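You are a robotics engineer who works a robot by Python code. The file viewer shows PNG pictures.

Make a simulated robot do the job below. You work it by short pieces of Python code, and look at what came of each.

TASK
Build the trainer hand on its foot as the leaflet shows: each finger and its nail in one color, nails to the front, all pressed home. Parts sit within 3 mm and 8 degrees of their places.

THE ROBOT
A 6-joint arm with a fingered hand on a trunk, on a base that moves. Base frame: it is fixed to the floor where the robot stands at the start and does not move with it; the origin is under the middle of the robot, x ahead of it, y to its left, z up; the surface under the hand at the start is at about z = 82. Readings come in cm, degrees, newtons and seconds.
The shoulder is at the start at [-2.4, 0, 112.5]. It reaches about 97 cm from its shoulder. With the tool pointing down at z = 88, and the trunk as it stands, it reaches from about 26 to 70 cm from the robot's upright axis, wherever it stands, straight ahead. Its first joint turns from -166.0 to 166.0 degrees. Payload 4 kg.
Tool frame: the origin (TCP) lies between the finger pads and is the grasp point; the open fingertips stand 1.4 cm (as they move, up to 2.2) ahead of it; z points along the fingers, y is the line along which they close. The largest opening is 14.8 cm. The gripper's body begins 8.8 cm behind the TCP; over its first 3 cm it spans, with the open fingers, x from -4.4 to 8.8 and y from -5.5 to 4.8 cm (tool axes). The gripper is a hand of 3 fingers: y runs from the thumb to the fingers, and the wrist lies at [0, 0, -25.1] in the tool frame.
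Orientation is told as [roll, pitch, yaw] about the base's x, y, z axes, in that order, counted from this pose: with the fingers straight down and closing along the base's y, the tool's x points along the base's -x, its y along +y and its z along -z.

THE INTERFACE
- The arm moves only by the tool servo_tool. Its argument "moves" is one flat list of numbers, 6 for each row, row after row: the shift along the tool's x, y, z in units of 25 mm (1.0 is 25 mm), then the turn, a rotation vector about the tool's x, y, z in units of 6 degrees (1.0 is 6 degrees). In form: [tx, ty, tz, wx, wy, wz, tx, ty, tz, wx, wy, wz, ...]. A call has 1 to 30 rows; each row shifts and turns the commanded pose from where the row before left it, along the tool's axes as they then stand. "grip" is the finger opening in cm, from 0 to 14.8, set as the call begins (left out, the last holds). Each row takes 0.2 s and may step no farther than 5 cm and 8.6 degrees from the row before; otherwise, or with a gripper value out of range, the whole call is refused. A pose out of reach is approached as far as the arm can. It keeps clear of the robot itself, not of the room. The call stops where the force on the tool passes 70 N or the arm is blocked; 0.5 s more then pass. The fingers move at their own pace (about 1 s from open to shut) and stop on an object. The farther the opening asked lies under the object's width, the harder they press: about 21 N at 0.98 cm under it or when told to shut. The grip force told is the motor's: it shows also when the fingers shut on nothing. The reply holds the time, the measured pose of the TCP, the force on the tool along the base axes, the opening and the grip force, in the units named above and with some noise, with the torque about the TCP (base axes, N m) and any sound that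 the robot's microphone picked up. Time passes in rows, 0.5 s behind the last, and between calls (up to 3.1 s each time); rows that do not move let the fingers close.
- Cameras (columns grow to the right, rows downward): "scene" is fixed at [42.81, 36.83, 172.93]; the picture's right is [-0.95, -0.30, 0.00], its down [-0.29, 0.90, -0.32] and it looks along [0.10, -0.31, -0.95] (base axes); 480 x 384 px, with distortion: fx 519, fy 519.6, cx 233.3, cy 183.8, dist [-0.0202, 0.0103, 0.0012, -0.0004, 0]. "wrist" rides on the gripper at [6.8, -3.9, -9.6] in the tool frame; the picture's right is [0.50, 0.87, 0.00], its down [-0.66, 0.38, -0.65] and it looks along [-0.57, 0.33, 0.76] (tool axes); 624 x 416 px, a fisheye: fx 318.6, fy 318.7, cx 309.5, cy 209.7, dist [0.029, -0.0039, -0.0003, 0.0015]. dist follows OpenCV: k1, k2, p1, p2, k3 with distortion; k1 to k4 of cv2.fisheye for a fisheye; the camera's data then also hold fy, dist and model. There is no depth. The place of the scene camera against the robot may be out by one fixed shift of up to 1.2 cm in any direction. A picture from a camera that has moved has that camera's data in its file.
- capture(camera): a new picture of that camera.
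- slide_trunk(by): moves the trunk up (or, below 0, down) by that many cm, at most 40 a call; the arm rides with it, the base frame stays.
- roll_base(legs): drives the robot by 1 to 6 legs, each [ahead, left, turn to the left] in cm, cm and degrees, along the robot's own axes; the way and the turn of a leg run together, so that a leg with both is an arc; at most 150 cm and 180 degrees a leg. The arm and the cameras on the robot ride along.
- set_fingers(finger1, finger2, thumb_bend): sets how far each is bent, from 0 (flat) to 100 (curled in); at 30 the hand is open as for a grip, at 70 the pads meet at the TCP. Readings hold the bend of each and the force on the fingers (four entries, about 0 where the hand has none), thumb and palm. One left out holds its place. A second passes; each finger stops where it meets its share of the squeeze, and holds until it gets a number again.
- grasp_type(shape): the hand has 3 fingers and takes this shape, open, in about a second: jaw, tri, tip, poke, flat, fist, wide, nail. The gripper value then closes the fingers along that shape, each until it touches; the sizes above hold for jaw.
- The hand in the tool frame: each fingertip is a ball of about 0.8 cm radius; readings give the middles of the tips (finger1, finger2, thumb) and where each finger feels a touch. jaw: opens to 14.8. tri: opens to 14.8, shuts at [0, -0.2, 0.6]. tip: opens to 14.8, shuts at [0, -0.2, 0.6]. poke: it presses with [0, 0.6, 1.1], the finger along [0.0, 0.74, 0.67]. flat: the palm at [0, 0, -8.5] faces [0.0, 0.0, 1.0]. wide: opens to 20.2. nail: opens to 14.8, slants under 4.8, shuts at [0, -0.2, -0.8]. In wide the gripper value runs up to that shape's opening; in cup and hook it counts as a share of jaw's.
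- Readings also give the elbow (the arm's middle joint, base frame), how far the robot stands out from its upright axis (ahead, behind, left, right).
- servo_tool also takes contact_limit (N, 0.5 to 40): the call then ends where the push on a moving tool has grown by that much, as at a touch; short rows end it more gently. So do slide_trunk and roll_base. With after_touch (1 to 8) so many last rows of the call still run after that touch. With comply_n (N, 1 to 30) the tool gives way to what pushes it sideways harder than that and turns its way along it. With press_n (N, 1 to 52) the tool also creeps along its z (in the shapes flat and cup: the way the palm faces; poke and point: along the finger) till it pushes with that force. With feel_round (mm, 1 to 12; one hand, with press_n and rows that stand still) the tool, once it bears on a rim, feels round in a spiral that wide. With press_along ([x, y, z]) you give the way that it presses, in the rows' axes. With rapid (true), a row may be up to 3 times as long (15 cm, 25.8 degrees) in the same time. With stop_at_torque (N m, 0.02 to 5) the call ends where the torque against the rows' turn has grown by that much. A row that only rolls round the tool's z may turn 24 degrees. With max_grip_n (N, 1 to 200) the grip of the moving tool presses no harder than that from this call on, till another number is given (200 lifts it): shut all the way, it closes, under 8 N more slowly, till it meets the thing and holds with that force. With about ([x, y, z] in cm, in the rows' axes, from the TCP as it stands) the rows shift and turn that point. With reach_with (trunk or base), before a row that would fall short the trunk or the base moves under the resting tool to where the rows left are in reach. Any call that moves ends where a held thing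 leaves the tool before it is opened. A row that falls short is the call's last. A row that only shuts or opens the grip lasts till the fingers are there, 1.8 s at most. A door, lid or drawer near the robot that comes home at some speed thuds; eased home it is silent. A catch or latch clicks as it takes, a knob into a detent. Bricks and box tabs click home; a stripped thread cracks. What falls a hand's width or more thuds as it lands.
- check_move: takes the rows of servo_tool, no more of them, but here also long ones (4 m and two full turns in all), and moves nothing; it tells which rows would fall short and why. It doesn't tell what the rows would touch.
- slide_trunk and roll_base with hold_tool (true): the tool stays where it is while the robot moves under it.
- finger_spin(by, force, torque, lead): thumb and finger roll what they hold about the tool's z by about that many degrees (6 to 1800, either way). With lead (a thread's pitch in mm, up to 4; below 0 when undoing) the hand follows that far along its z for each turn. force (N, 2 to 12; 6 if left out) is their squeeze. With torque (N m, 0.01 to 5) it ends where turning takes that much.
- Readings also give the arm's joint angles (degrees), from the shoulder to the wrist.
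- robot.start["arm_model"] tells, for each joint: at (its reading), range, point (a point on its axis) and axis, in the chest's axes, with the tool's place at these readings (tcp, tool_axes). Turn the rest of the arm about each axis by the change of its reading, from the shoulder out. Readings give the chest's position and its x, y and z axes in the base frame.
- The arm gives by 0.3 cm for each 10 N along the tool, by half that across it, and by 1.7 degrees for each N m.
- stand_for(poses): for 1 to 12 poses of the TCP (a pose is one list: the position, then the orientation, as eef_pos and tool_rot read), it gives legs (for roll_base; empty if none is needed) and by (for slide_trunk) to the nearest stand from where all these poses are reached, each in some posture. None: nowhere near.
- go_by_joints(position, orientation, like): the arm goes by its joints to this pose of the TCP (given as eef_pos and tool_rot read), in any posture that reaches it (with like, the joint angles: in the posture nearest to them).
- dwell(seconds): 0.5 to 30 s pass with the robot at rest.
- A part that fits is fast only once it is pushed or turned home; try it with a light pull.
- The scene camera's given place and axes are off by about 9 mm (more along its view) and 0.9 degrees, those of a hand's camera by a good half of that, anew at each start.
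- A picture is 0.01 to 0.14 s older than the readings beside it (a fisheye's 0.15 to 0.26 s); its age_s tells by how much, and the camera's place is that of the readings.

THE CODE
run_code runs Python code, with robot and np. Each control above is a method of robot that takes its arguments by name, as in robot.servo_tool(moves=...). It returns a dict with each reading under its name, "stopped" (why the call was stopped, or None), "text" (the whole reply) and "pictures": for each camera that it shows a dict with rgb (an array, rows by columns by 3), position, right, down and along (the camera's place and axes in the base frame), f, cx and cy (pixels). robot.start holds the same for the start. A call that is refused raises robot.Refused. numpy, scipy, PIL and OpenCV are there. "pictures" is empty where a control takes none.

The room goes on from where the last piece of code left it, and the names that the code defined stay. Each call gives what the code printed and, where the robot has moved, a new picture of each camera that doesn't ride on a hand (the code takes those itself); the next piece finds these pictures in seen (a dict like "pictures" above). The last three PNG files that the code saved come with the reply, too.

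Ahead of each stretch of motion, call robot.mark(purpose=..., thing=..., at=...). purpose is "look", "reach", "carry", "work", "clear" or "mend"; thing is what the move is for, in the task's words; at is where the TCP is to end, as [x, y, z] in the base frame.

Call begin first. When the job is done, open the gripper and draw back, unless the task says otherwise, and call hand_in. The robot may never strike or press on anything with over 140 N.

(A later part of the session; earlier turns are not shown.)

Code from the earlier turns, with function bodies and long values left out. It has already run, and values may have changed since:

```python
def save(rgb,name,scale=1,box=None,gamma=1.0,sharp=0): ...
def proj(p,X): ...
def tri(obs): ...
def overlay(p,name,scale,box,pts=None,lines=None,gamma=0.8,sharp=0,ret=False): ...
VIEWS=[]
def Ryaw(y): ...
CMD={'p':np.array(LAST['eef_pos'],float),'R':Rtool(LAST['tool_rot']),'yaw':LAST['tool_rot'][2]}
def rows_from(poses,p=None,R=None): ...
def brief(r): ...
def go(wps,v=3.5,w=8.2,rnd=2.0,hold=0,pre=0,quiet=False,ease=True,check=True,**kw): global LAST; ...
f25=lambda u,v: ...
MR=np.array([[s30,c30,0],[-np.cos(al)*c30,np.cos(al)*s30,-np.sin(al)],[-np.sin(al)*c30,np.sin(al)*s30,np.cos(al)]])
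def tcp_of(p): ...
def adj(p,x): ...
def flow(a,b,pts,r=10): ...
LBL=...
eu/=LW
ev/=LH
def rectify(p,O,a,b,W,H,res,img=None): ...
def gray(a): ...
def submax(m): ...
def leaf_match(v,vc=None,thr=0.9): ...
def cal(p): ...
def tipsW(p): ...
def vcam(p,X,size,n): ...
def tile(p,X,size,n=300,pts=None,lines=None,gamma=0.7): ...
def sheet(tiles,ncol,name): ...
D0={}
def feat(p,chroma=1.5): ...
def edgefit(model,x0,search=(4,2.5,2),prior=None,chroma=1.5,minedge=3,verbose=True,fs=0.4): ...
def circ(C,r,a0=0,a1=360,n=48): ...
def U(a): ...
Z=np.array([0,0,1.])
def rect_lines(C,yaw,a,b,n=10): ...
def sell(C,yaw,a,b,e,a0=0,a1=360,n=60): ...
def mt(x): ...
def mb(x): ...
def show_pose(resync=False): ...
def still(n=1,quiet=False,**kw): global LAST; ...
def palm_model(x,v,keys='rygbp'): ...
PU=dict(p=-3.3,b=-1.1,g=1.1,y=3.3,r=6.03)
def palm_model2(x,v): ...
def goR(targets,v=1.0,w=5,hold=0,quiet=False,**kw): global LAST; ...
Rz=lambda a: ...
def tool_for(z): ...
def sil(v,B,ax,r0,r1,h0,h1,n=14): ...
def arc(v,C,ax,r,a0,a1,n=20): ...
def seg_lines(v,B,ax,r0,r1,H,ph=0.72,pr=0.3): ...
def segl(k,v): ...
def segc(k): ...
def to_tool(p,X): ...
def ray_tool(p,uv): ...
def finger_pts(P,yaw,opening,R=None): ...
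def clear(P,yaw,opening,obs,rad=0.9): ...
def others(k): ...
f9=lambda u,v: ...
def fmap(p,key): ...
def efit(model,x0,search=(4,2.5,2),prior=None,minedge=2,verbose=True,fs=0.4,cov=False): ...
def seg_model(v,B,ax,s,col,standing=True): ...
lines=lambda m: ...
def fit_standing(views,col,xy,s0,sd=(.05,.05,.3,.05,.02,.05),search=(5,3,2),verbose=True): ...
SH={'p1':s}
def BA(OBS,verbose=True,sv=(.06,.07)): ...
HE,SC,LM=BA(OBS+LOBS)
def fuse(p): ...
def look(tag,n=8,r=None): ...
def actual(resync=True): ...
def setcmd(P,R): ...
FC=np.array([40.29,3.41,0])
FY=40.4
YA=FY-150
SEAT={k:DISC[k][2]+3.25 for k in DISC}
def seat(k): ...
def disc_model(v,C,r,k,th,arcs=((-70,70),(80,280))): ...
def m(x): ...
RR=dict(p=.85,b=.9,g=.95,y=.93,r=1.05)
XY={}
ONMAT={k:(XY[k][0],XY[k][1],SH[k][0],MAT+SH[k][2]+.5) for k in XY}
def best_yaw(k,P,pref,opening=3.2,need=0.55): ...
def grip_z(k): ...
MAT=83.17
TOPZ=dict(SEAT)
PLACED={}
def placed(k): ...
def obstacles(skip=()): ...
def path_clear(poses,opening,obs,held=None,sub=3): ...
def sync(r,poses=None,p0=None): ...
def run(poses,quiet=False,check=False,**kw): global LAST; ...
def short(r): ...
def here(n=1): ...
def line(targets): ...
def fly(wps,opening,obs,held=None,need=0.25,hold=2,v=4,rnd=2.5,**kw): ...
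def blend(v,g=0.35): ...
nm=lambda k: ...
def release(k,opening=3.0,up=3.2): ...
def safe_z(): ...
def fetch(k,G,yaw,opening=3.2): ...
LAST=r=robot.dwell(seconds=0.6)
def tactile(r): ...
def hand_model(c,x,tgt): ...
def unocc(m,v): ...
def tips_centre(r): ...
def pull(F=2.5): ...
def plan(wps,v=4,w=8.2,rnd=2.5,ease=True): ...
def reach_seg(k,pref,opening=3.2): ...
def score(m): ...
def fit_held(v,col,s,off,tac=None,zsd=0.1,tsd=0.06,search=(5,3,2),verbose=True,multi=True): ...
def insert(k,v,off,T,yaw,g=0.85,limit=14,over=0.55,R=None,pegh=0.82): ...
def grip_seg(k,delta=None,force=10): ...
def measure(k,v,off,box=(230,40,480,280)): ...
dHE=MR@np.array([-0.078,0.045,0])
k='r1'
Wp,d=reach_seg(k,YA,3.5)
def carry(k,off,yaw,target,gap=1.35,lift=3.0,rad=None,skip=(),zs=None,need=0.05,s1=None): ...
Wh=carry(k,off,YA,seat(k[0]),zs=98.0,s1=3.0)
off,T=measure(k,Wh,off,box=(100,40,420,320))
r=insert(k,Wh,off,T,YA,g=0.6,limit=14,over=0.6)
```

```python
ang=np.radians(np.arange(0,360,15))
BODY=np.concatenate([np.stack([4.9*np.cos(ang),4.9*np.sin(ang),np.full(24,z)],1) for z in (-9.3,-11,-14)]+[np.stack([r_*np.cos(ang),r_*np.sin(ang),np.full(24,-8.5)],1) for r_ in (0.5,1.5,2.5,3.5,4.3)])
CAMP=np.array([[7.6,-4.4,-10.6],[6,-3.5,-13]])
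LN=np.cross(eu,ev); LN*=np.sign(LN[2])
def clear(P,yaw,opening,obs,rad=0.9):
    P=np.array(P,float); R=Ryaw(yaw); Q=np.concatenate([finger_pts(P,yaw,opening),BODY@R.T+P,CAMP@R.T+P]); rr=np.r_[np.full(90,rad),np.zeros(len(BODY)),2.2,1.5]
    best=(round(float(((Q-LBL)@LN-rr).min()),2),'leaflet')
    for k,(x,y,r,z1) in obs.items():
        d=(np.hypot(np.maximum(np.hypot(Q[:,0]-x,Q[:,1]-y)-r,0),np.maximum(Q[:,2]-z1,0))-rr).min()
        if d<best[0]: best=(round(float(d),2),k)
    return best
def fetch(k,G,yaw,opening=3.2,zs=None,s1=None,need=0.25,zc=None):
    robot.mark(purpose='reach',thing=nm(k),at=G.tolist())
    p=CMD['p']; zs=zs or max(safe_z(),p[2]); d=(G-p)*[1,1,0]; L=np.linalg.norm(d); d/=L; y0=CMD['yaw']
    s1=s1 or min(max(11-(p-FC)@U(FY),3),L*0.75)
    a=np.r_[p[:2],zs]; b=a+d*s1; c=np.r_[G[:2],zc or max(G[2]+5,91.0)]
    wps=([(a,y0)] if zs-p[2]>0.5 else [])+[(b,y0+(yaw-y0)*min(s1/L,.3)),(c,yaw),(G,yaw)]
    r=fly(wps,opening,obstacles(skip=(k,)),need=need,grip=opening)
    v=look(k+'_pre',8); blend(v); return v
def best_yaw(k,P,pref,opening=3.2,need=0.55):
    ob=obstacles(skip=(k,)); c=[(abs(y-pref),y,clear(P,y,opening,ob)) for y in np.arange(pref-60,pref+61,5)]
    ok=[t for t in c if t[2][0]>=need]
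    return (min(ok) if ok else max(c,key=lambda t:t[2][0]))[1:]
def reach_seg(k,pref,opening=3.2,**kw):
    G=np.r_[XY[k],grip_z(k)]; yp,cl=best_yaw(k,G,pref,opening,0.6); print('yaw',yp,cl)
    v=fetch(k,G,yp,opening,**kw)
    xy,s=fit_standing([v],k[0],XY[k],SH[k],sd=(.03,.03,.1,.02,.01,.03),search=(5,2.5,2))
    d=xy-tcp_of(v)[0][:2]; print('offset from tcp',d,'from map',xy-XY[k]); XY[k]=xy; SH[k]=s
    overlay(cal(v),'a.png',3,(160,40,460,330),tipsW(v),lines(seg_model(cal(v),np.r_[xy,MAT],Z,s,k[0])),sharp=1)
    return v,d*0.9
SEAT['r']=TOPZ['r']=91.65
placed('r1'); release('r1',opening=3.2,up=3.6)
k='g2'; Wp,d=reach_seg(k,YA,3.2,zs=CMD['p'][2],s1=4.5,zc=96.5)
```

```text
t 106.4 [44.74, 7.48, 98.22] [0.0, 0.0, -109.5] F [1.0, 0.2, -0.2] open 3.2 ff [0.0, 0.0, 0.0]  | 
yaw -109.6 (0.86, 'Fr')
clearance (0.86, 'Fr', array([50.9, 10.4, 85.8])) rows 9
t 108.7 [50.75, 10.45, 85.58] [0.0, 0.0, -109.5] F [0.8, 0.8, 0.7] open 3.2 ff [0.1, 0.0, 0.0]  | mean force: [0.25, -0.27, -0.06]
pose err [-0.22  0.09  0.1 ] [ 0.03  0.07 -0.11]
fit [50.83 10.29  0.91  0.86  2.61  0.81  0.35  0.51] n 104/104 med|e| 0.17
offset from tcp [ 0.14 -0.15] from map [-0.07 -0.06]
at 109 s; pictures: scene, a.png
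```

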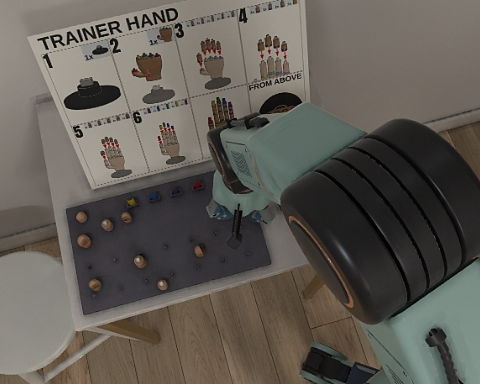

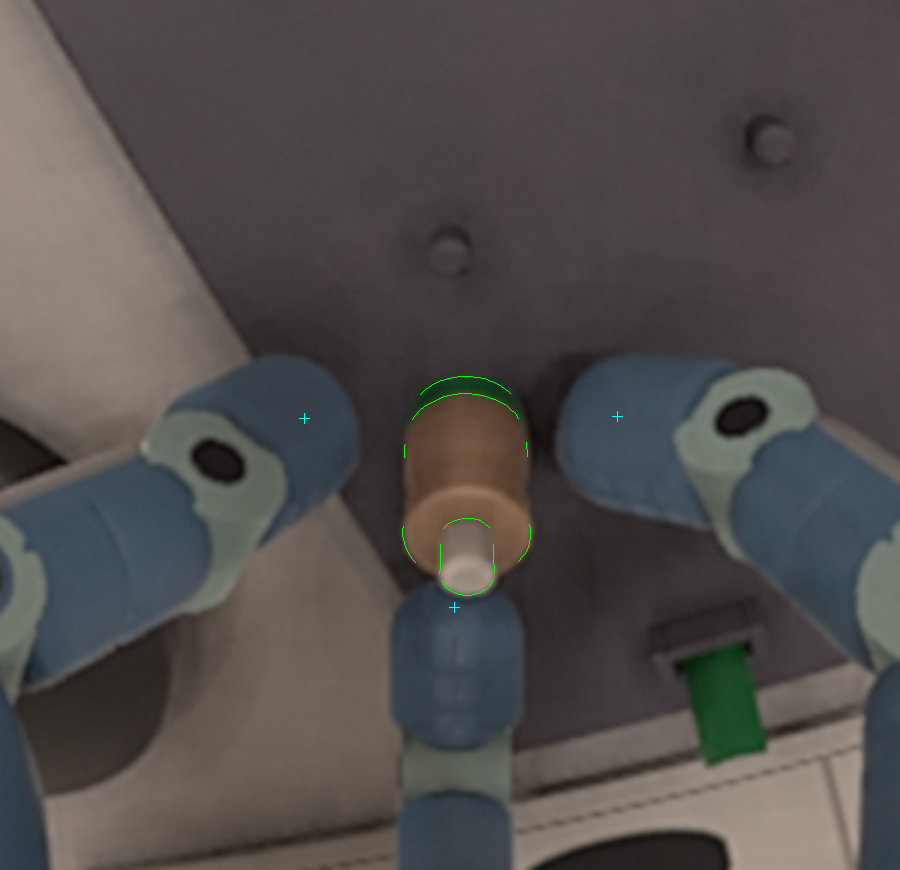

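```python
def hidden_by(c,Pn,cyls):
    """True where the sight line to the point passes a vertical cylinder (x,y,r,z0,z1)"""
    t=np.linspace(0.012,0.9,160)[None,:,None]; Q=Pn[:,None,:]*(1-t)+c['position']*t; h=np.zeros(len(Pn),bool)
    for x,y,r,z0,z1 in cyls: h|=((np.hypot(Q[...,0]-x,Q[...,1]-y)<r)&(Q[...,2]>z0)&(Q[...,2]<z1)).any(1)
    return h
def finger_hidden(v,Pn):
    P,R=tcp_of(v); Fp=finger_pts(P,0,2*(np.linalg.norm(np.array(v['read']['fingertips'])[:,:2],axis=1).mean()-.8),R); O=cal(v)['position']
    d=Pn-O; L=np.linalg.norm(d,axis=1); d=d/L[:,None]; t=(Fp-O)@d.T; dist=np.linalg.norm((Fp-O)[:,None,:]-t[...,None]*d[None],axis=2)
    return ((dist<1.18)&(t<L[None]+.5)).any(0)
def hand_model(c,x,tgt):
    o=[]
    for k in 'rygbp':
        top=[j for j in PLACED if j[0]==k and j[1] in '123']
        for j in top:
            B=FC+U(FY)*PU[k]+Z*PLACED[j]+x[:3]
            if j[1]=='3': o.append((c,arc(c,B+Z*0.5,Z,RR[k]-.08,-55,55,16),B+Z*2,'-'+k,k)); continue
            m=seg_model(c,B,Z,SH[j],k,False); o+=[it[:4]+(k,) for it in m[:1]+([] if j!=top[-1] else m[3:])]
    return o
def hand_fit(v,tgt,extra=(),verbose=True):
    c=cal(v); m0=hand_model(c,np.zeros(3),tgt); ws=[]
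    for it in m0:
        cyl=[(seat(j)[0],seat(j)[1],RR[j]+.08,90,TOPZ[j]+.05) for j in 'rygbp' if j!=it[4]]+[(seat(j)[0],seat(j)[1],.45,90,TOPZ[j]+.9) for j in 'rygbp' if j!=it[4]]+list(extra)
        ws.append((~hidden_by(c,it[1],cyl)&~finger_hidden(v,it[1]))*(1.5 if it[4]==tgt else 1.0))
    m=lambda x:[it[:4]+(w,) for it,w in zip(hand_model(c,x,tgt),ws)]
    x=efit(m,[0,0,0],search=(4,2.5,1.5),prior=lambda x:x/np.array([.15,.15,.06])*0.8,verbose=verbose)
    return x,[it[1][it[4]>0] for it in m(x) if (it[4]>0).sum()>1]
def measure(k,v,off,box=(170,60,470,300)):
    c=cal(v); P,R=tcp_of(v); tc=(tactile(v['read'])[:2]+tips_centre(v['read']))/2
    B,ax=fit_held(v,k[0],SH[k],off,tc,0.1); print('in tool',to_tool(v,B),R.T@ax,'tactile',tc)
    x,Ls=hand_fit(v,k[0],[(B[0],B[1],SH[k][0]+.08,B[2]-.08,B[2]+SH[k][2]+.5)])
    T=seat(k[0])+x; print('B',B,'seat',T,'move',T-B,'pose err',P-CMD['p'])
    overlay(c,'b.png',4.5,box,None,lines(seg_model(c,B,ax,SH[k],k[0],False))+Ls,sharp=1)
    return to_tool(v,B),T
Wg,off=grip_seg(k,d*0.9)
Wh=carry(k,off,YA,seat(k[0]),gap=1.6,lift=12,s1=4.5)
off,T=measure(k,Wh,off)
```

```text
t 111.2 [50.92, 10.21, 85.51] [0.0, 0.0, -109.5] F [0.8, 0.7, -0.3] open 1.42 ff [6.3, 6.4, 5.9]  | mean force: [0.28, -0.12, -0.16] | touch: [[0.78, 0.51, 0.6], [-0.69, 0.34, 0.62], [0.13, -0.9, 0.54]]
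held [0.07 0.04 2.3  0.64 0.06] score 59
in tool [0.05 0.04 2.3 ] [ 0.01  0.   -1.  ] tactile centre [ 0.12 -0.01]
pose err [-0.02  0.   -0.01] [-0.05  0.05 -0.04]
clearance (0.78, 'held-pegg', array([ 41.1,   4.1, 105.4])) rows 12
t 114.1 [41.03, 4.0, 105.32] [0.0, 0.0, -109.5] F [0.0, 0.4, 0.2] open 1.47 ff [6.7, 6.2, 5.6]  | mean force: [-0.24, 0.16, -0.23] | touch: [[0.79, 0.51, 0.66], [-0.65, 0.4, 0.54], [0.13, -0.77, 0.49]]
held [ 0.05  0.06  2.32  0.63 -0.22] score 63
in tool [0.03 0.07 2.32] [ 0.01 -0.   -1.  ] tactile [0.07 0.04]
fit [-0.07 -0.03 -0.  ] n 246/390 med|e| 0.49
B [ 41.15   4.04 103.02] seat [ 41.06   4.09 101.46] move [-0.09  0.06 -1.56] pose err [-0.   -0.05 -0.02]
at 114 s; pictures: scene, b.png
```

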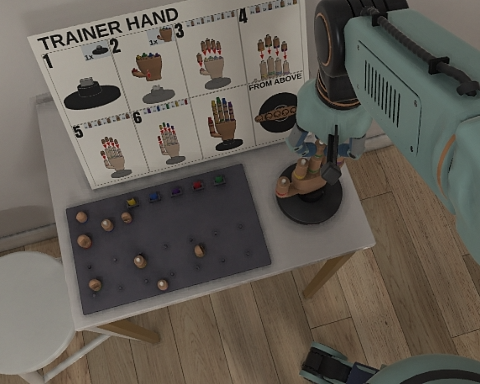

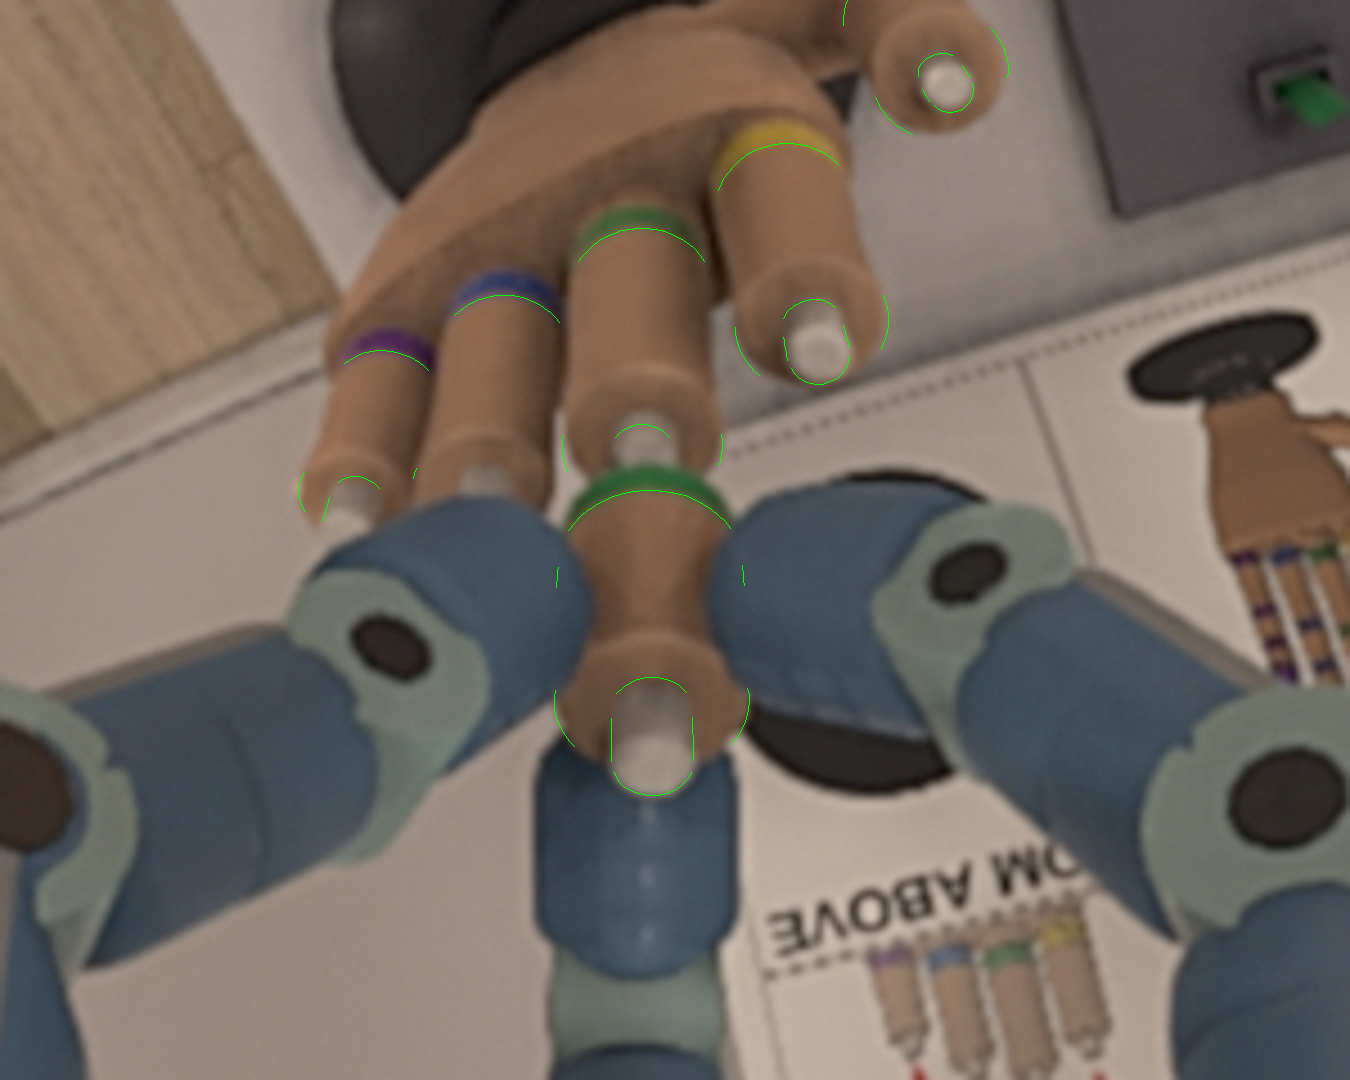

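```python
SH['g1'][2]=4.42; TOPZ['g']=SEAT['g']+4.42
r=insert(k,Wh,off,np.array([41.1,4.1,TOPZ['g']]),YA,g=0.7,limit=14,over=0.6)
if 'snap' in r['text']: pull(); P,R=show_pose(); print(P+R@off)
```

```text
t 116.4 [41.1, 3.93, 103.54] [0.1, -0.1, -109.4] F [-0.9, 1.1, 13.8] open 1.42 ff [10.8, 10.3, 11.1]  | touch: [[0.89, 0.5, 0.47], [-0.59, 0.43, 0.55], [0.08, -0.76, 0.59]] | heard: snap
z over expected home -0.11
t 117.8 [41.11, 4.02, 103.79] [0.0, 0.0, -109.5] F [0.0, -0.1, -6.6] open 1.33 ff [7.3, 7.0, 6.7]  | mean force: [-0.29, -0.25, -6.51] | touch: [[0.72, 0.41, 0.58], [-0.54, 0.39, 0.61], [0.13, -0.84, 0.57]]
tcp [ 41.16   4.02 103.83] [   0.      0.11 -109.53]
[ 41.23   4.03 101.51]
at 118 s; pictures: scene
```

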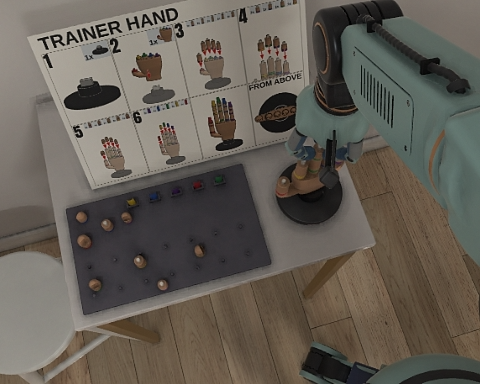

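```python
def pull(F=2.5):
    fz=LAST['contact_force'][2]; d=0.13+0.039*max(fz+F,0.5)
    return run(line([(CMD['p']+Z*d,CMD['R'],0.25)])+[(CMD['p']+Z*d,CMD['R'])]*2,contact_limit=max(fz,0)+F+1.5)
TOPZ['g']=101.38; placed('g2'); release('g2')
k='y2'; Wp,d=reach_seg(k,YA,3.2)
```

```text
t 120.7 [41.02, 3.95, 107.23] [0.1, -0.1, -109.5] F [0.2, 0.3, -0.4] open 3.08 ff [0.0, 0.0, 0.0]  | 
yaw -109.6 (0.96, 'p2')
clearance (0.96, 'p2', array([64.4, 24.7, 85.3])) rows 15
t 124.2 [64.59, 24.67, 85.27] [0.0, 0.0, -109.5] F [0.4, 0.2, 0.2] open 3.28 ff [0.1, 0.0, 0.0]  | mean force: [0.29, -0.17, -0.26]
pose err [ 0.18 -0.07 -0.02] [-0.01  0.05 -0.04]
fit [64.46 24.58  0.88  0.82  2.3   0.8   0.35  0.52] n 104/104 med|e| 0.16
offset from tcp [-0.16 -0.08] from map [ 0.01 -0.15]
at 124 s; pictures: scene, a.png
```

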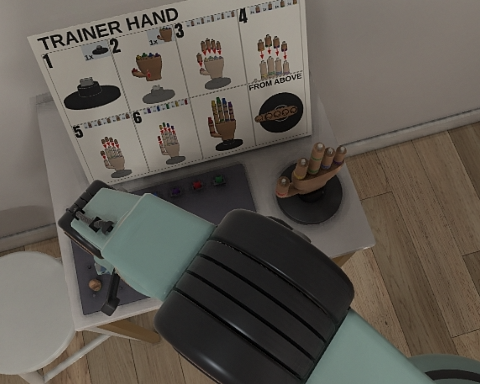

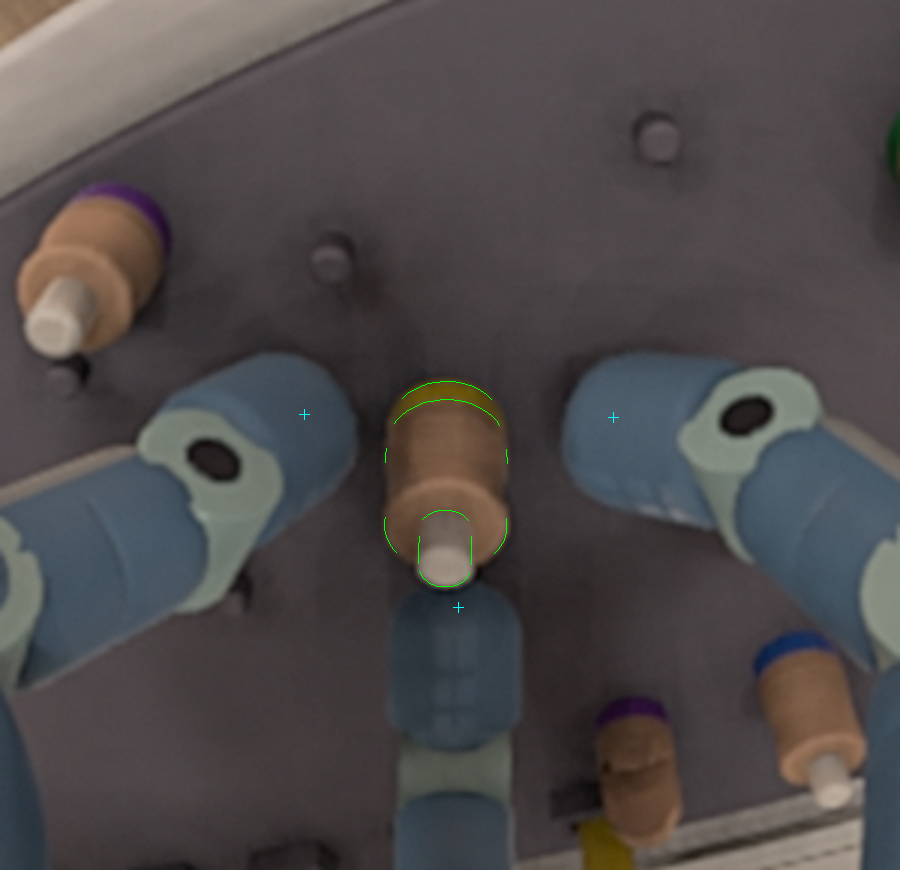

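```python
Wg,off=grip_seg(k,d)
Wh=carry(k,off,YA,seat(k[0]),gap=1.6,zs=106.3,s1=4)
off,T=measure(k,Wh,off)
for y in (YA-5,YA,YA+5): print('finger clearance at home',y,clear(T-Ryaw(y)@off,y,1.4,obstacles(skip=(k,'Fy')),0.8))
```

```text
t 126.6 [64.51, 24.8, 85.2] [0.0, 0.0, -109.5] F [0.0, -0.6, 0.2] open 1.3 ff [6.2, 6.6, 6.0]  | mean force: [-0.1, -0.29, 0.38] | touch: [[0.88, 0.46, 0.59], [-0.58, 0.39, 0.56], [0.01, -0.87, 0.6]]
held [ 0.06  0.08  2.01 -0.52 -0.7 ] score 61
in tool [0.07 0.1  2.01] [-0.01 -0.01 -1.  ] tactile centre [0.1  0.02]
pose err [ 0.13  0.15 -0.06] [-0.01  0.05  0.  ]
clearance (0.04, 'Fg', array([ 42.7,   5.5, 104.4])) rows 15
Traceback (most recent call last):
  File "code66", line 3, in <module>
    Wh=carry(k,off,YA,seat(k[0]),gap=1.6,zs=106.3,s1=4)
  File "code60", line 8, in carry
    fly(wps,max(LAST['opening'],0.5)+.3,obstacles(skip=(k,)+tuple(skip)),held=(off[2],rad or SH[k][0]),need=need,v=3.6,rnd=2)
    ~~~^^^^^^^^^^^^^^^^^^^^^^^^^^^^^^^^^^^^^^^^^^^^^^^^^^^^^^^^^^^^^^^^^^^^^^^^^^^^^^^^^^^^^^^^^^^^^^^^^^^^^^^^^^^^^^^^^^^^^^
  File "code42", line 64, in fly
    if c[0]<need: raise RuntimeError('too close')
                  ^^^^^^^^^^^^^^^^^^^^^^^^^^^^^^^
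RuntimeError: too close
at 127 s; pictures: scene
```

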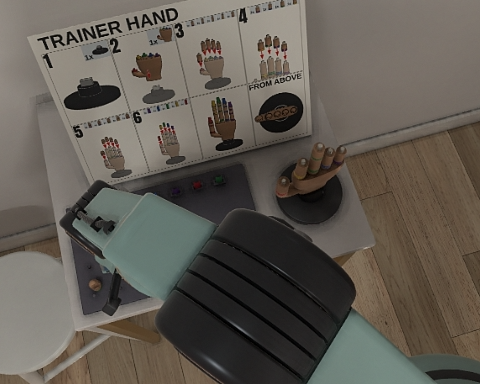

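```python
Wh=carry(k,off,YA,seat(k[0])+U(FY)*0.2,gap=1.6,zs=106.3,s1=4)
off,T=measure(k,Wh,off)
for y in (YA-5,YA,YA+5): print('finger clearance at home',y,clear(T-Ryaw(y)@off,y,1.4,obstacles(skip=(k,'Fy')),0.8))
```

```text
clearance (0.18, 'Fg', array([ 42.8,   5.6, 104.4])) rows 15
t 130.4 [42.66, 5.41, 104.16] [0.0, 0.0, -109.4] F [1.4, -0.3, 0.8] open 1.21 ff [5.8, 5.8, 5.8]  | mean force: [0.12, -0.46, -0.37] | touch: [[0.95, 0.43, 0.63], [-0.56, 0.43, 0.6], [0.02, -0.77, 0.59]]
held [ 0.13  0.08  1.96 -0.2  -0.45] score 54
in tool [0.14 0.09 1.96] [-0.   -0.01 -1.  ] tactile [0.19 0.08]
fit [ 0.01 -0.11  0.01] n 168/410 med|e| 0.38
B [ 42.87   5.54 102.3 ] seat [ 42.82   5.44 100.54] move [-0.05 -0.1  -1.75] pose err [-0.11 -0.2   0.11]
finger clearance at home -114.6 (-0.01, 'Fg')
finger clearance at home -109.6 (0.01, 'Fg')
finger clearance at home -104.6 (-0.13, 'Fg')
at 130 s; pictures: scene, b.png
```

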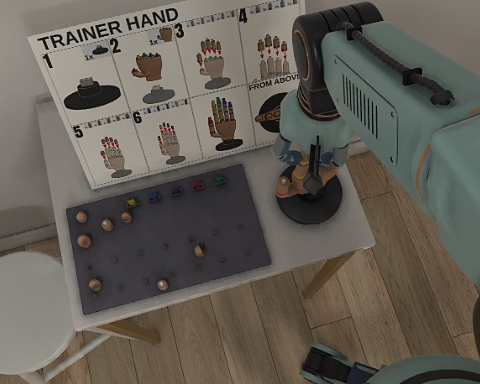

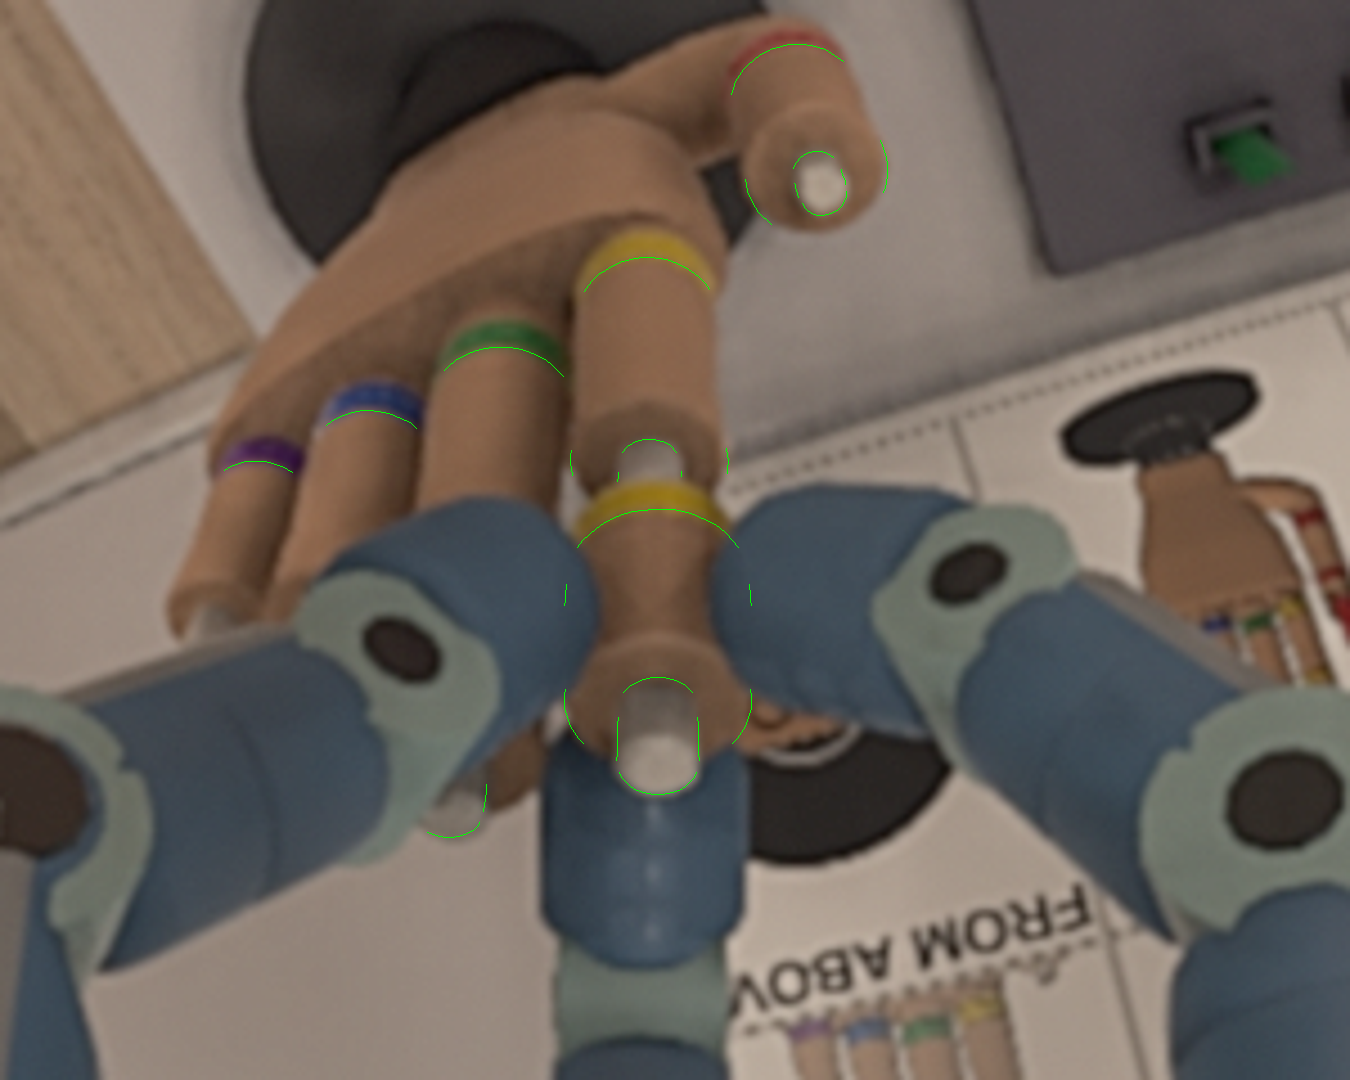

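```python
r=insert(k,Wh,off,T,YA-1.5,g=0.7,limit=14,over=0.55)
if 'snap' in r['text']: pull(); P,R=show_pose(); print(P+R@off)
```

```text
t 132.5 [42.77, 5.3, 102.27] [0.1, 0.1, -110.9] F [-0.5, 1.4, 10.8] open 1.43 ff [11.6, 10.5, 11.1]  | touch: [[0.94, 0.54, 0.52], [-0.54, 0.41, 0.52], [-0.09, -0.8, 0.41]] | heard: snap
z over expected home -0.15
t 134.0 [42.69, 5.41, 102.54] [0.0, 0.1, -110.9] F [0.8, 0.0, -3.2] open 1.32 ff [7.8, 7.6, 7.4]  | mean force: [0.19, 0.4, -3.47] | touch: [[0.91, 0.52, 0.63], [-0.6, 0.38, 0.71], [0.05, -0.81, 0.55]]
tcp [ 42.71   5.4  102.49] [  -0.02    0.12 -110.9 ]
[ 42.85   5.5  100.53]
at 134 s; pictures: scene
```

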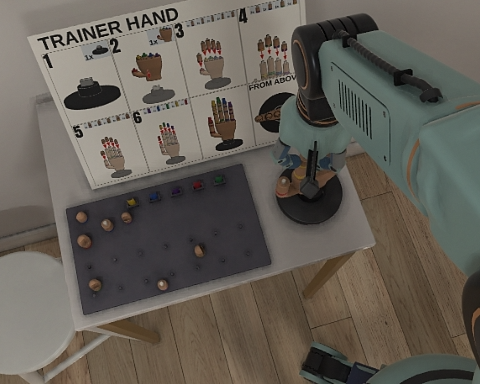

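```python
placed('y2')
VT={v['tag']:v for v in VIEWS}
def inview(v,X,m=25):
    uv=proj(cal(v),X)[0]; return m<uv[0]<624-m and m<uv[1]<416-m and (np.array(X)-v['position'])@v['along']>0
for k in D0:
    c=[(round(float(np.linalg.norm(v['position']-D0[k]))),v['tag']) for v in VIEWS if inview(v,D0[k]) and not finger_hidden(v,np.array([D0[k],D0[k]+Z]))[0]]
    print(k,sorted(c)[:10])
sheet([tile(VT[t],D0[k]+Z*.3,4.6,375) for k,ts in dict(y3=('y1_pre','palm_pre','y1_grip','in3c'),g3=('p1_pre','p1_grip','base','start'),p3=('y2_pre','p1_pre','in2','r1_pre'),r3=('p1_grip','in2','y2_pre','y2_grip')).items() for t in ts],4,'a.png')
```

```text
b3 [(19, 'p1_grip'), (20, 'p1_pre'), (24, 'r1_grip'), (24, 'r1_pre'), (35, 'in2'), (37, 'b1_grip'), (37, 'b1_pre'), (37, 'b1_pre2'), (42, 'in1'), (45, 'base')]
r3 [(16, 'p1_grip'), (17, 'p1_pre'), (21, 'r1_grip'), (21, 'r1_pre'), (34, 'in2'), (35, 'b1_grip'), (35, 'b1_pre'), (35, 'b1_pre2'), (40, 'in1'), (44, 'base')]
g3 [(12, 'p1_grip'), (13, 'p1_pre'), (13, 'y2_grip'), (13, 'y2_pre'), (41, 'base'), (63, 'stop'), (65, 'start')]
p3 [(19, 'y2_grip'), (19, 'y2_pre'), (21, 'p1_grip'), (21, 'p1_pre'), (22, 'y1_grip'), (22, 'y1_pre'), (25, 'g1_grip'), (25, 'g1_pre'), (32, 'in2'), (38, 'in1')]
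y3 [(13, 'y1_grip'), (13, 'y1_pre'), (15, 'g1_grip'), (18, 'palm_grip'), (18, 'palm_pre'), (25, 'p1_grip'), (26, 'in3'), (26, 'in3b'), (26, 'in3c'), (26, 'p1_pre')]
at 134 s; pictures: a.png
```

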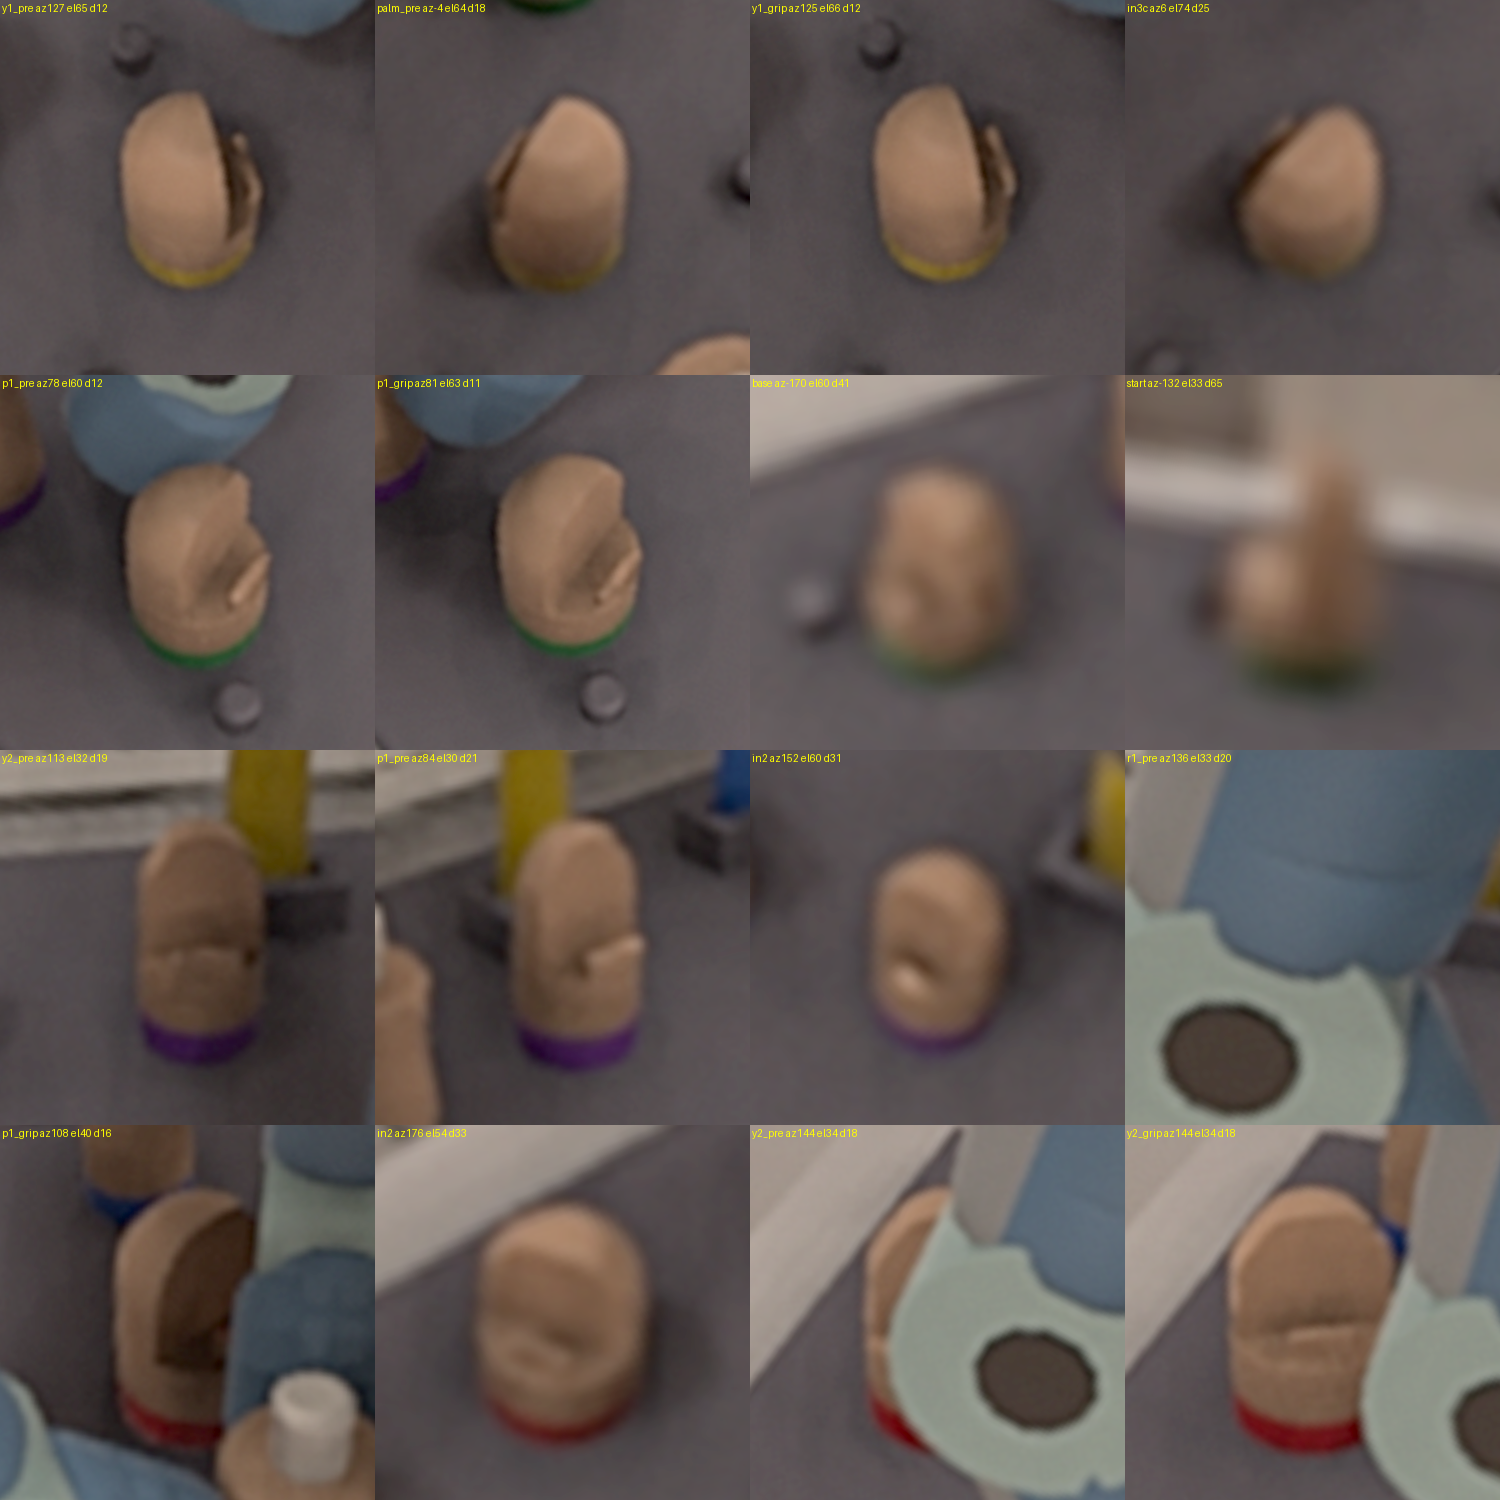

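```python
# shape: r, H, h0 (dome start), hs (shelf), d (bed offset), dl (lip offset), wl (lip half width), hl (lip top)
def dist_pts(s):
    r,H,h0,hs,d,dl,wl,hl=s; out=[]
    for h in np.r_[0,0.5,hs,h0,h0+(H-h0)*np.sin(np.linspace(.1,np.pi/2,16))]:
        rho=r*np.sqrt(max(1-(max(h-h0,0)/(H-h0))**2,0)); t=np.linspace(0,2*np.pi,72,endpoint=False); x,y=rho*np.cos(t),rho*np.sin(t)
        if h>hs: x=np.minimum(x,d); y=np.where(x>=d,np.clip(y,-np.sqrt(max(rho**2-d*d,0)),np.sqrt(max(rho**2-d*d,0))),y)
        out.append(np.stack([x,y,np.full(72,h)],1))
    return np.concatenate(out)
def dist_model(v,B,Rm,s,col,standing=True):
    r,H,h0,hs,d,dl,wl,hl=s; ax=Rm[:,2]; T=lambda L:np.asarray(L,float)@Rm.T+B; cam=Rm.T@(v['position']-B); az=np.degrees(np.arctan2(cam[1],cam[0])); mid=B+ax*1.5
    o=[(v,arc(v,B+ax*.48,ax,r,-60,60,20),mid+ax,'-'+col,1.0)]
    if standing: o.append((v,arc(v,B+ax*.02,ax,r-.02,-50,50,14),mid+ax,col,0.6))
    o+=[(v,l,mid,'skin',1.0) for l in sil(v,B,ax,r,r,0.6,hs-.1,6)]
    # outline of the tall back part: support points of its hull
    Q=dist_pts(s); Q=Q[Q[:,2]>hs+.01]; W=T(Q); e=(mid-v['position']); e/=np.linalg.norm(e); a=np.cross(e,ax); a/=np.linalg.norm(a); b=np.cross(a,e)
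    D=W-v['position']; uv=np.stack([D@a,D@b],1)/(D@e)[:,None]; th=np.radians(np.linspace(2,178,30)); sc=uv@np.stack([np.cos(th),np.sin(th)]); w=np.exp((sc-sc.max(0))*np.linalg.norm(mid-v['position'])/0.004); w/=w.sum(0)
    o.append((v,w.T@W,mid,'skin',1.0))
    if abs(az)<100:
        hmax=h0+(H-h0)*np.sqrt(1-(d/r)**2); wb=np.sqrt(r*r-d*d); t=np.radians(np.linspace(0,180,24))
        archp=np.r_[np.linspace([d,wb,hs+.1],[d,wb,h0-.05],5),np.stack([np.full(24,d),wb*np.cos(t),h0+(hmax-h0)*np.sin(t)],1),np.linspace([d,-wb,h0-.05],[d,-wb,hs+.1],5)]
        o.append((v,T(archp),T([d,0,h0]),None,1.0))
        o.append((v,T(np.linspace([dl,-wl*.85,hl],[dl,wl*.85,hl],14)),T([dl+.3,0,hl-.3]),None,1.5))
    return o
DS={k:np.array([RR[k[0]]-.09,3.0,1.9,1.2,.25,.62,.42,1.7]) for k in D0}; DTH=dict(y3=228.,g3=135.,p3=122.,r3=150.,b3=15.); DXY={k:D0[k][:2].copy() for k in D0}
DV=dict(y3='y1_pre y1_grip palm_pre palm_grip',g3='p1_pre p1_grip',p3='y2_pre y2_grip p1_pre p1_grip',r3='p1_grip y2_grip in2',b3='p1_grip p1_pre r1_pre in2')
def masked(m,v): return [it[:4]+(it[4]*~finger_hidden(v,it[1]),) for it in m]
for k in DV:
    vs=[VT[t] for t in DV[k].split()]; cs=[cal(v) for v in vs]
    x=efit(lambda x:[it for c in cs for it in dist_model(c,np.r_[x[:2],MAT],Rz(DTH[k]),np.r_[x[2],DS[k][1:]],k[0])[:4]],np.r_[DXY[k],DS[k][0]],search=(5,3,2),prior=lambda x:(x[2]-DS[k][0])/.03)
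    DXY[k]=x[:2]; DS[k][0]=x[2]
def dtile(k,t,n=375): v=VT[t]; return tile(v,np.r_[DXY[k],MAT+1.5],4.2,n,lines=lines(dist_model(cal(v),np.r_[DXY[k],MAT],Rz(DTH[k]),DS[k],k[0])))
sheet([dtile(k,t) for k,t in (('y3','y1_pre'),('y3','palm_pre'),('g3','p1_pre'),('g3','p1_grip'),('p3','y2_pre'),('p3','p1_pre'),('r3','p1_grip'),('r3','y2_grip'),('b3','p1_grip'),('b3','p1_pre'),('b3','r1_pre'),('b3','start'))],4,'a.png')
```

```text
fit [55.34 19.72  0.83] n 167/184 med|e| 0.37
fit [70.14 30.73  0.85] n 92/92 med|e| 0.54
fit [69.49 18.08  0.75] n 182/184 med|e| 0.42
fit [74.97 24.41  0.95] n 116/138 med|e| 0.39
fit [77.23 20.47  0.78] n 159/184 med|e| 0.33
at 134 s; pictures: a.png
```

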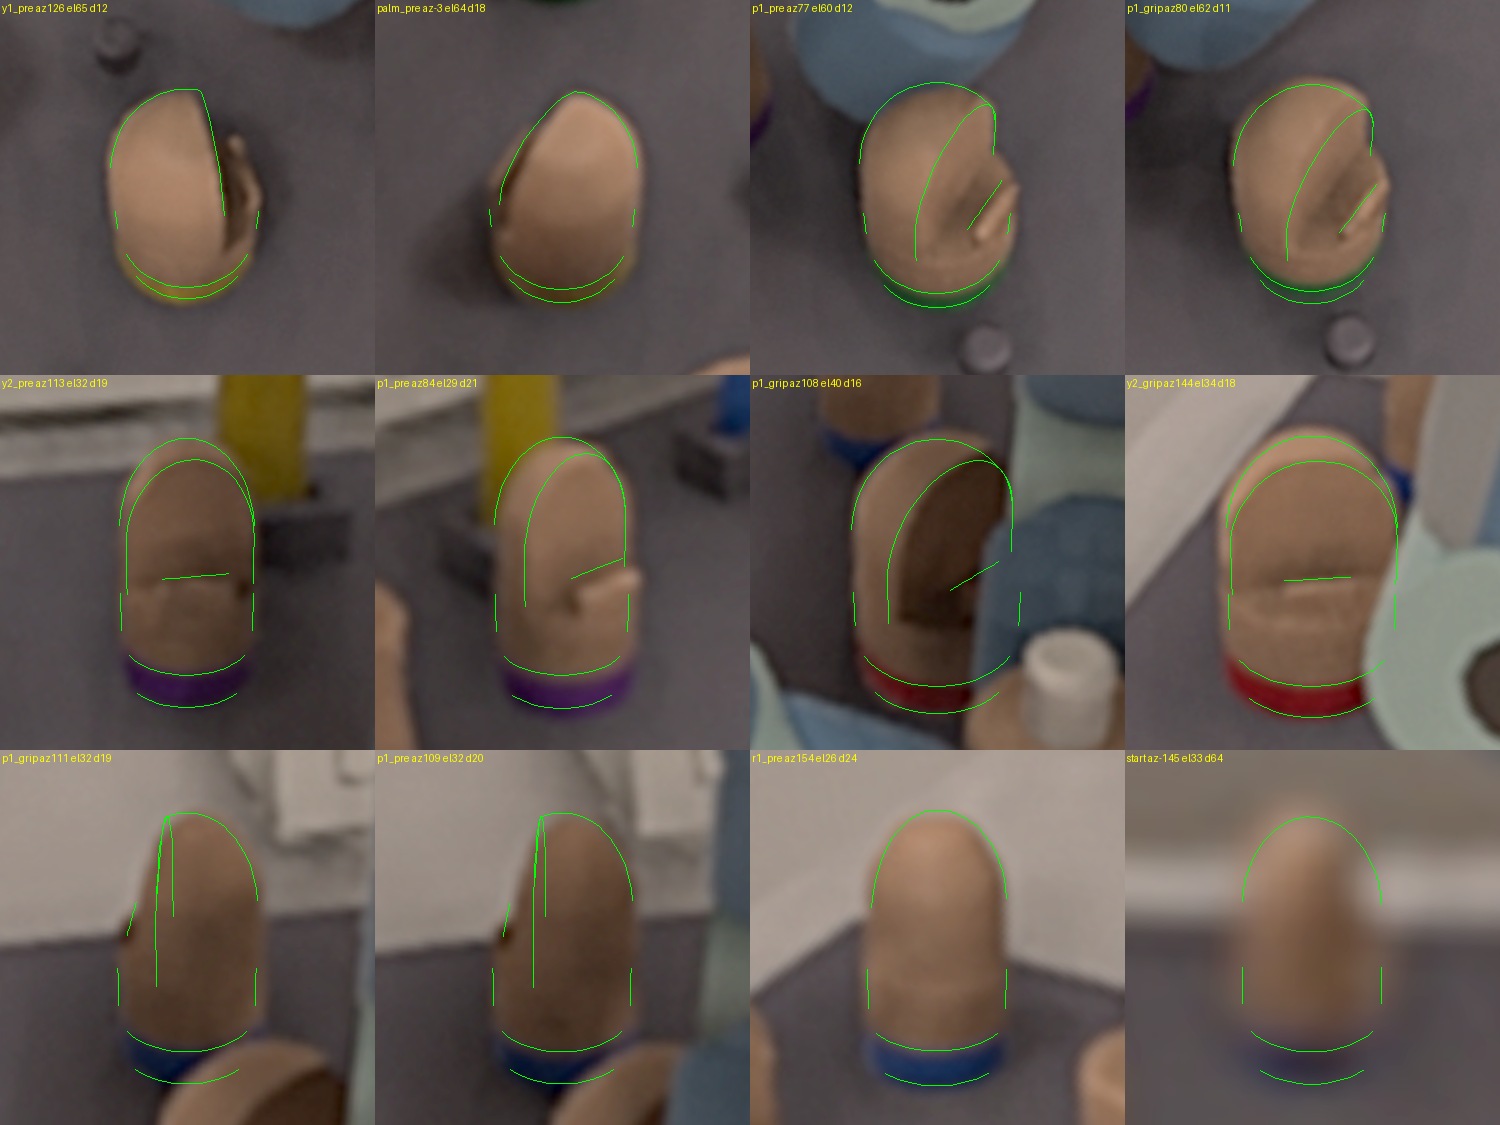

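```python
for k in DXY:
    ONMAT[k]=(*DXY[k],DS[k][0]+.02,MAT+2.4); ONMAT[k+'t']=(*DXY[k],.5,MAT+3.0)
def obstacles(skip=()):
    o={k:v for k,v in ONMAT.items() if k[:2] not in skip}
    for k in 'rygbp':
        c=seat(k)
        if 'F'+k in skip: continue
        if k+'3' in PLACED: o['F'+k]=(c[0],c[1],RR[k]-.07,c[2]-.6); o['T'+k]=(c[0],c[1],.55,c[2])
        else: o['F'+k]=(c[0],c[1],RR[k]-.05,c[2]); o['peg'+k]=(c[0],c[1],.35,c[2]+.82)
        if k+'n' in PLACED: q=c+U(FY+90)*.4; o['N'+k]=(q[0],q[1],.55,c[2]+1.8)
    for i,u in enumerate((-2.8,-1.4,0,1.4,2.8)): c=FC+U(FY)*u; o['palm%d'%i]=(c[0],c[1],1.5,95.95)
    return o
for k in ('b2','p2'):
    G=np.r_[XY[k],grip_z(k)]; print(k,G,[(y,clear(G,y,2.9,obstacles(skip=(k,)))) for y in range(-130,-20,10)])
```

```text
b2 [72.22 20.52 85.38] [(-130, (0.61, 'p3')), (-120, (0.67, 'r3')), (-110, (0.33, 'r3')), (-100, (0.15, 'r3')), (-90, (0.16, 'r3')), (-80, (0.31, 'p3')), (-70, (-0.13, 'p3')), (-60, (-0.47, 'p3')), (-50, (-0.65, 'p3t')), (-40, (-0.56, 'p3')), (-30, (-0.27, 'p3'))]
p2 [59.41 27.19 84.98] [(-130, (3.55, 'y3t')), (-120, (4.0, 'y3')), (-110, (4.54, 'y3')), (-100, (5.11, 'y3')), (-90, (5.65, 'y3')), (-80, (5.26, 'y3')), (-70, (4.7, 'y3')), (-60, (4.14, 'y3')), (-50, (3.67, 'y3')), (-40, (3.29, 'y3t')), (-30, (3.12, 'y3t'))]
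at 134 s; pictures: none, as the robot has not moved
```

```python
release('y2',opening=2.9,up=3.4)
k='b2'; Wp,d=reach_seg(k,-122,2.9,zs=CMD['p'][2],s1=4)
save(Wp['rgb'],'b.png',2.5,None,0.8,1)
```

```text
t 136.3 [42.74, 5.41, 106.05] [0.1, 0.0, -110.9] F [0.3, -0.6, 0.2] open 2.93 ff [0.0, 0.1, 0.1]  | 
yaw -122 (0.75, 'r3')
clearance (0.75, 'r3', array([72.2, 20.5, 85.4])) rows 15
t 139.7 [72.18, 20.29, 85.21] [0.0, 0.1, -121.9] F [-0.2, -0.9, 0.3] open 2.9 ff [0.0, 0.0, 0.0]  | mean force: [0.06, 0.36, -0.01]
pose err [-0.03 -0.31 -0.16] [-0.04  0.16 -0.14]
fit [72.15 20.4   0.85  0.81  2.5   0.8   0.34  0.52] n 102/104 med|e| 0.15
offset from tcp [-0.05  0.18] from map [-0.08 -0.13]
at 140 s; pictures: scene, a.png, b.png
```

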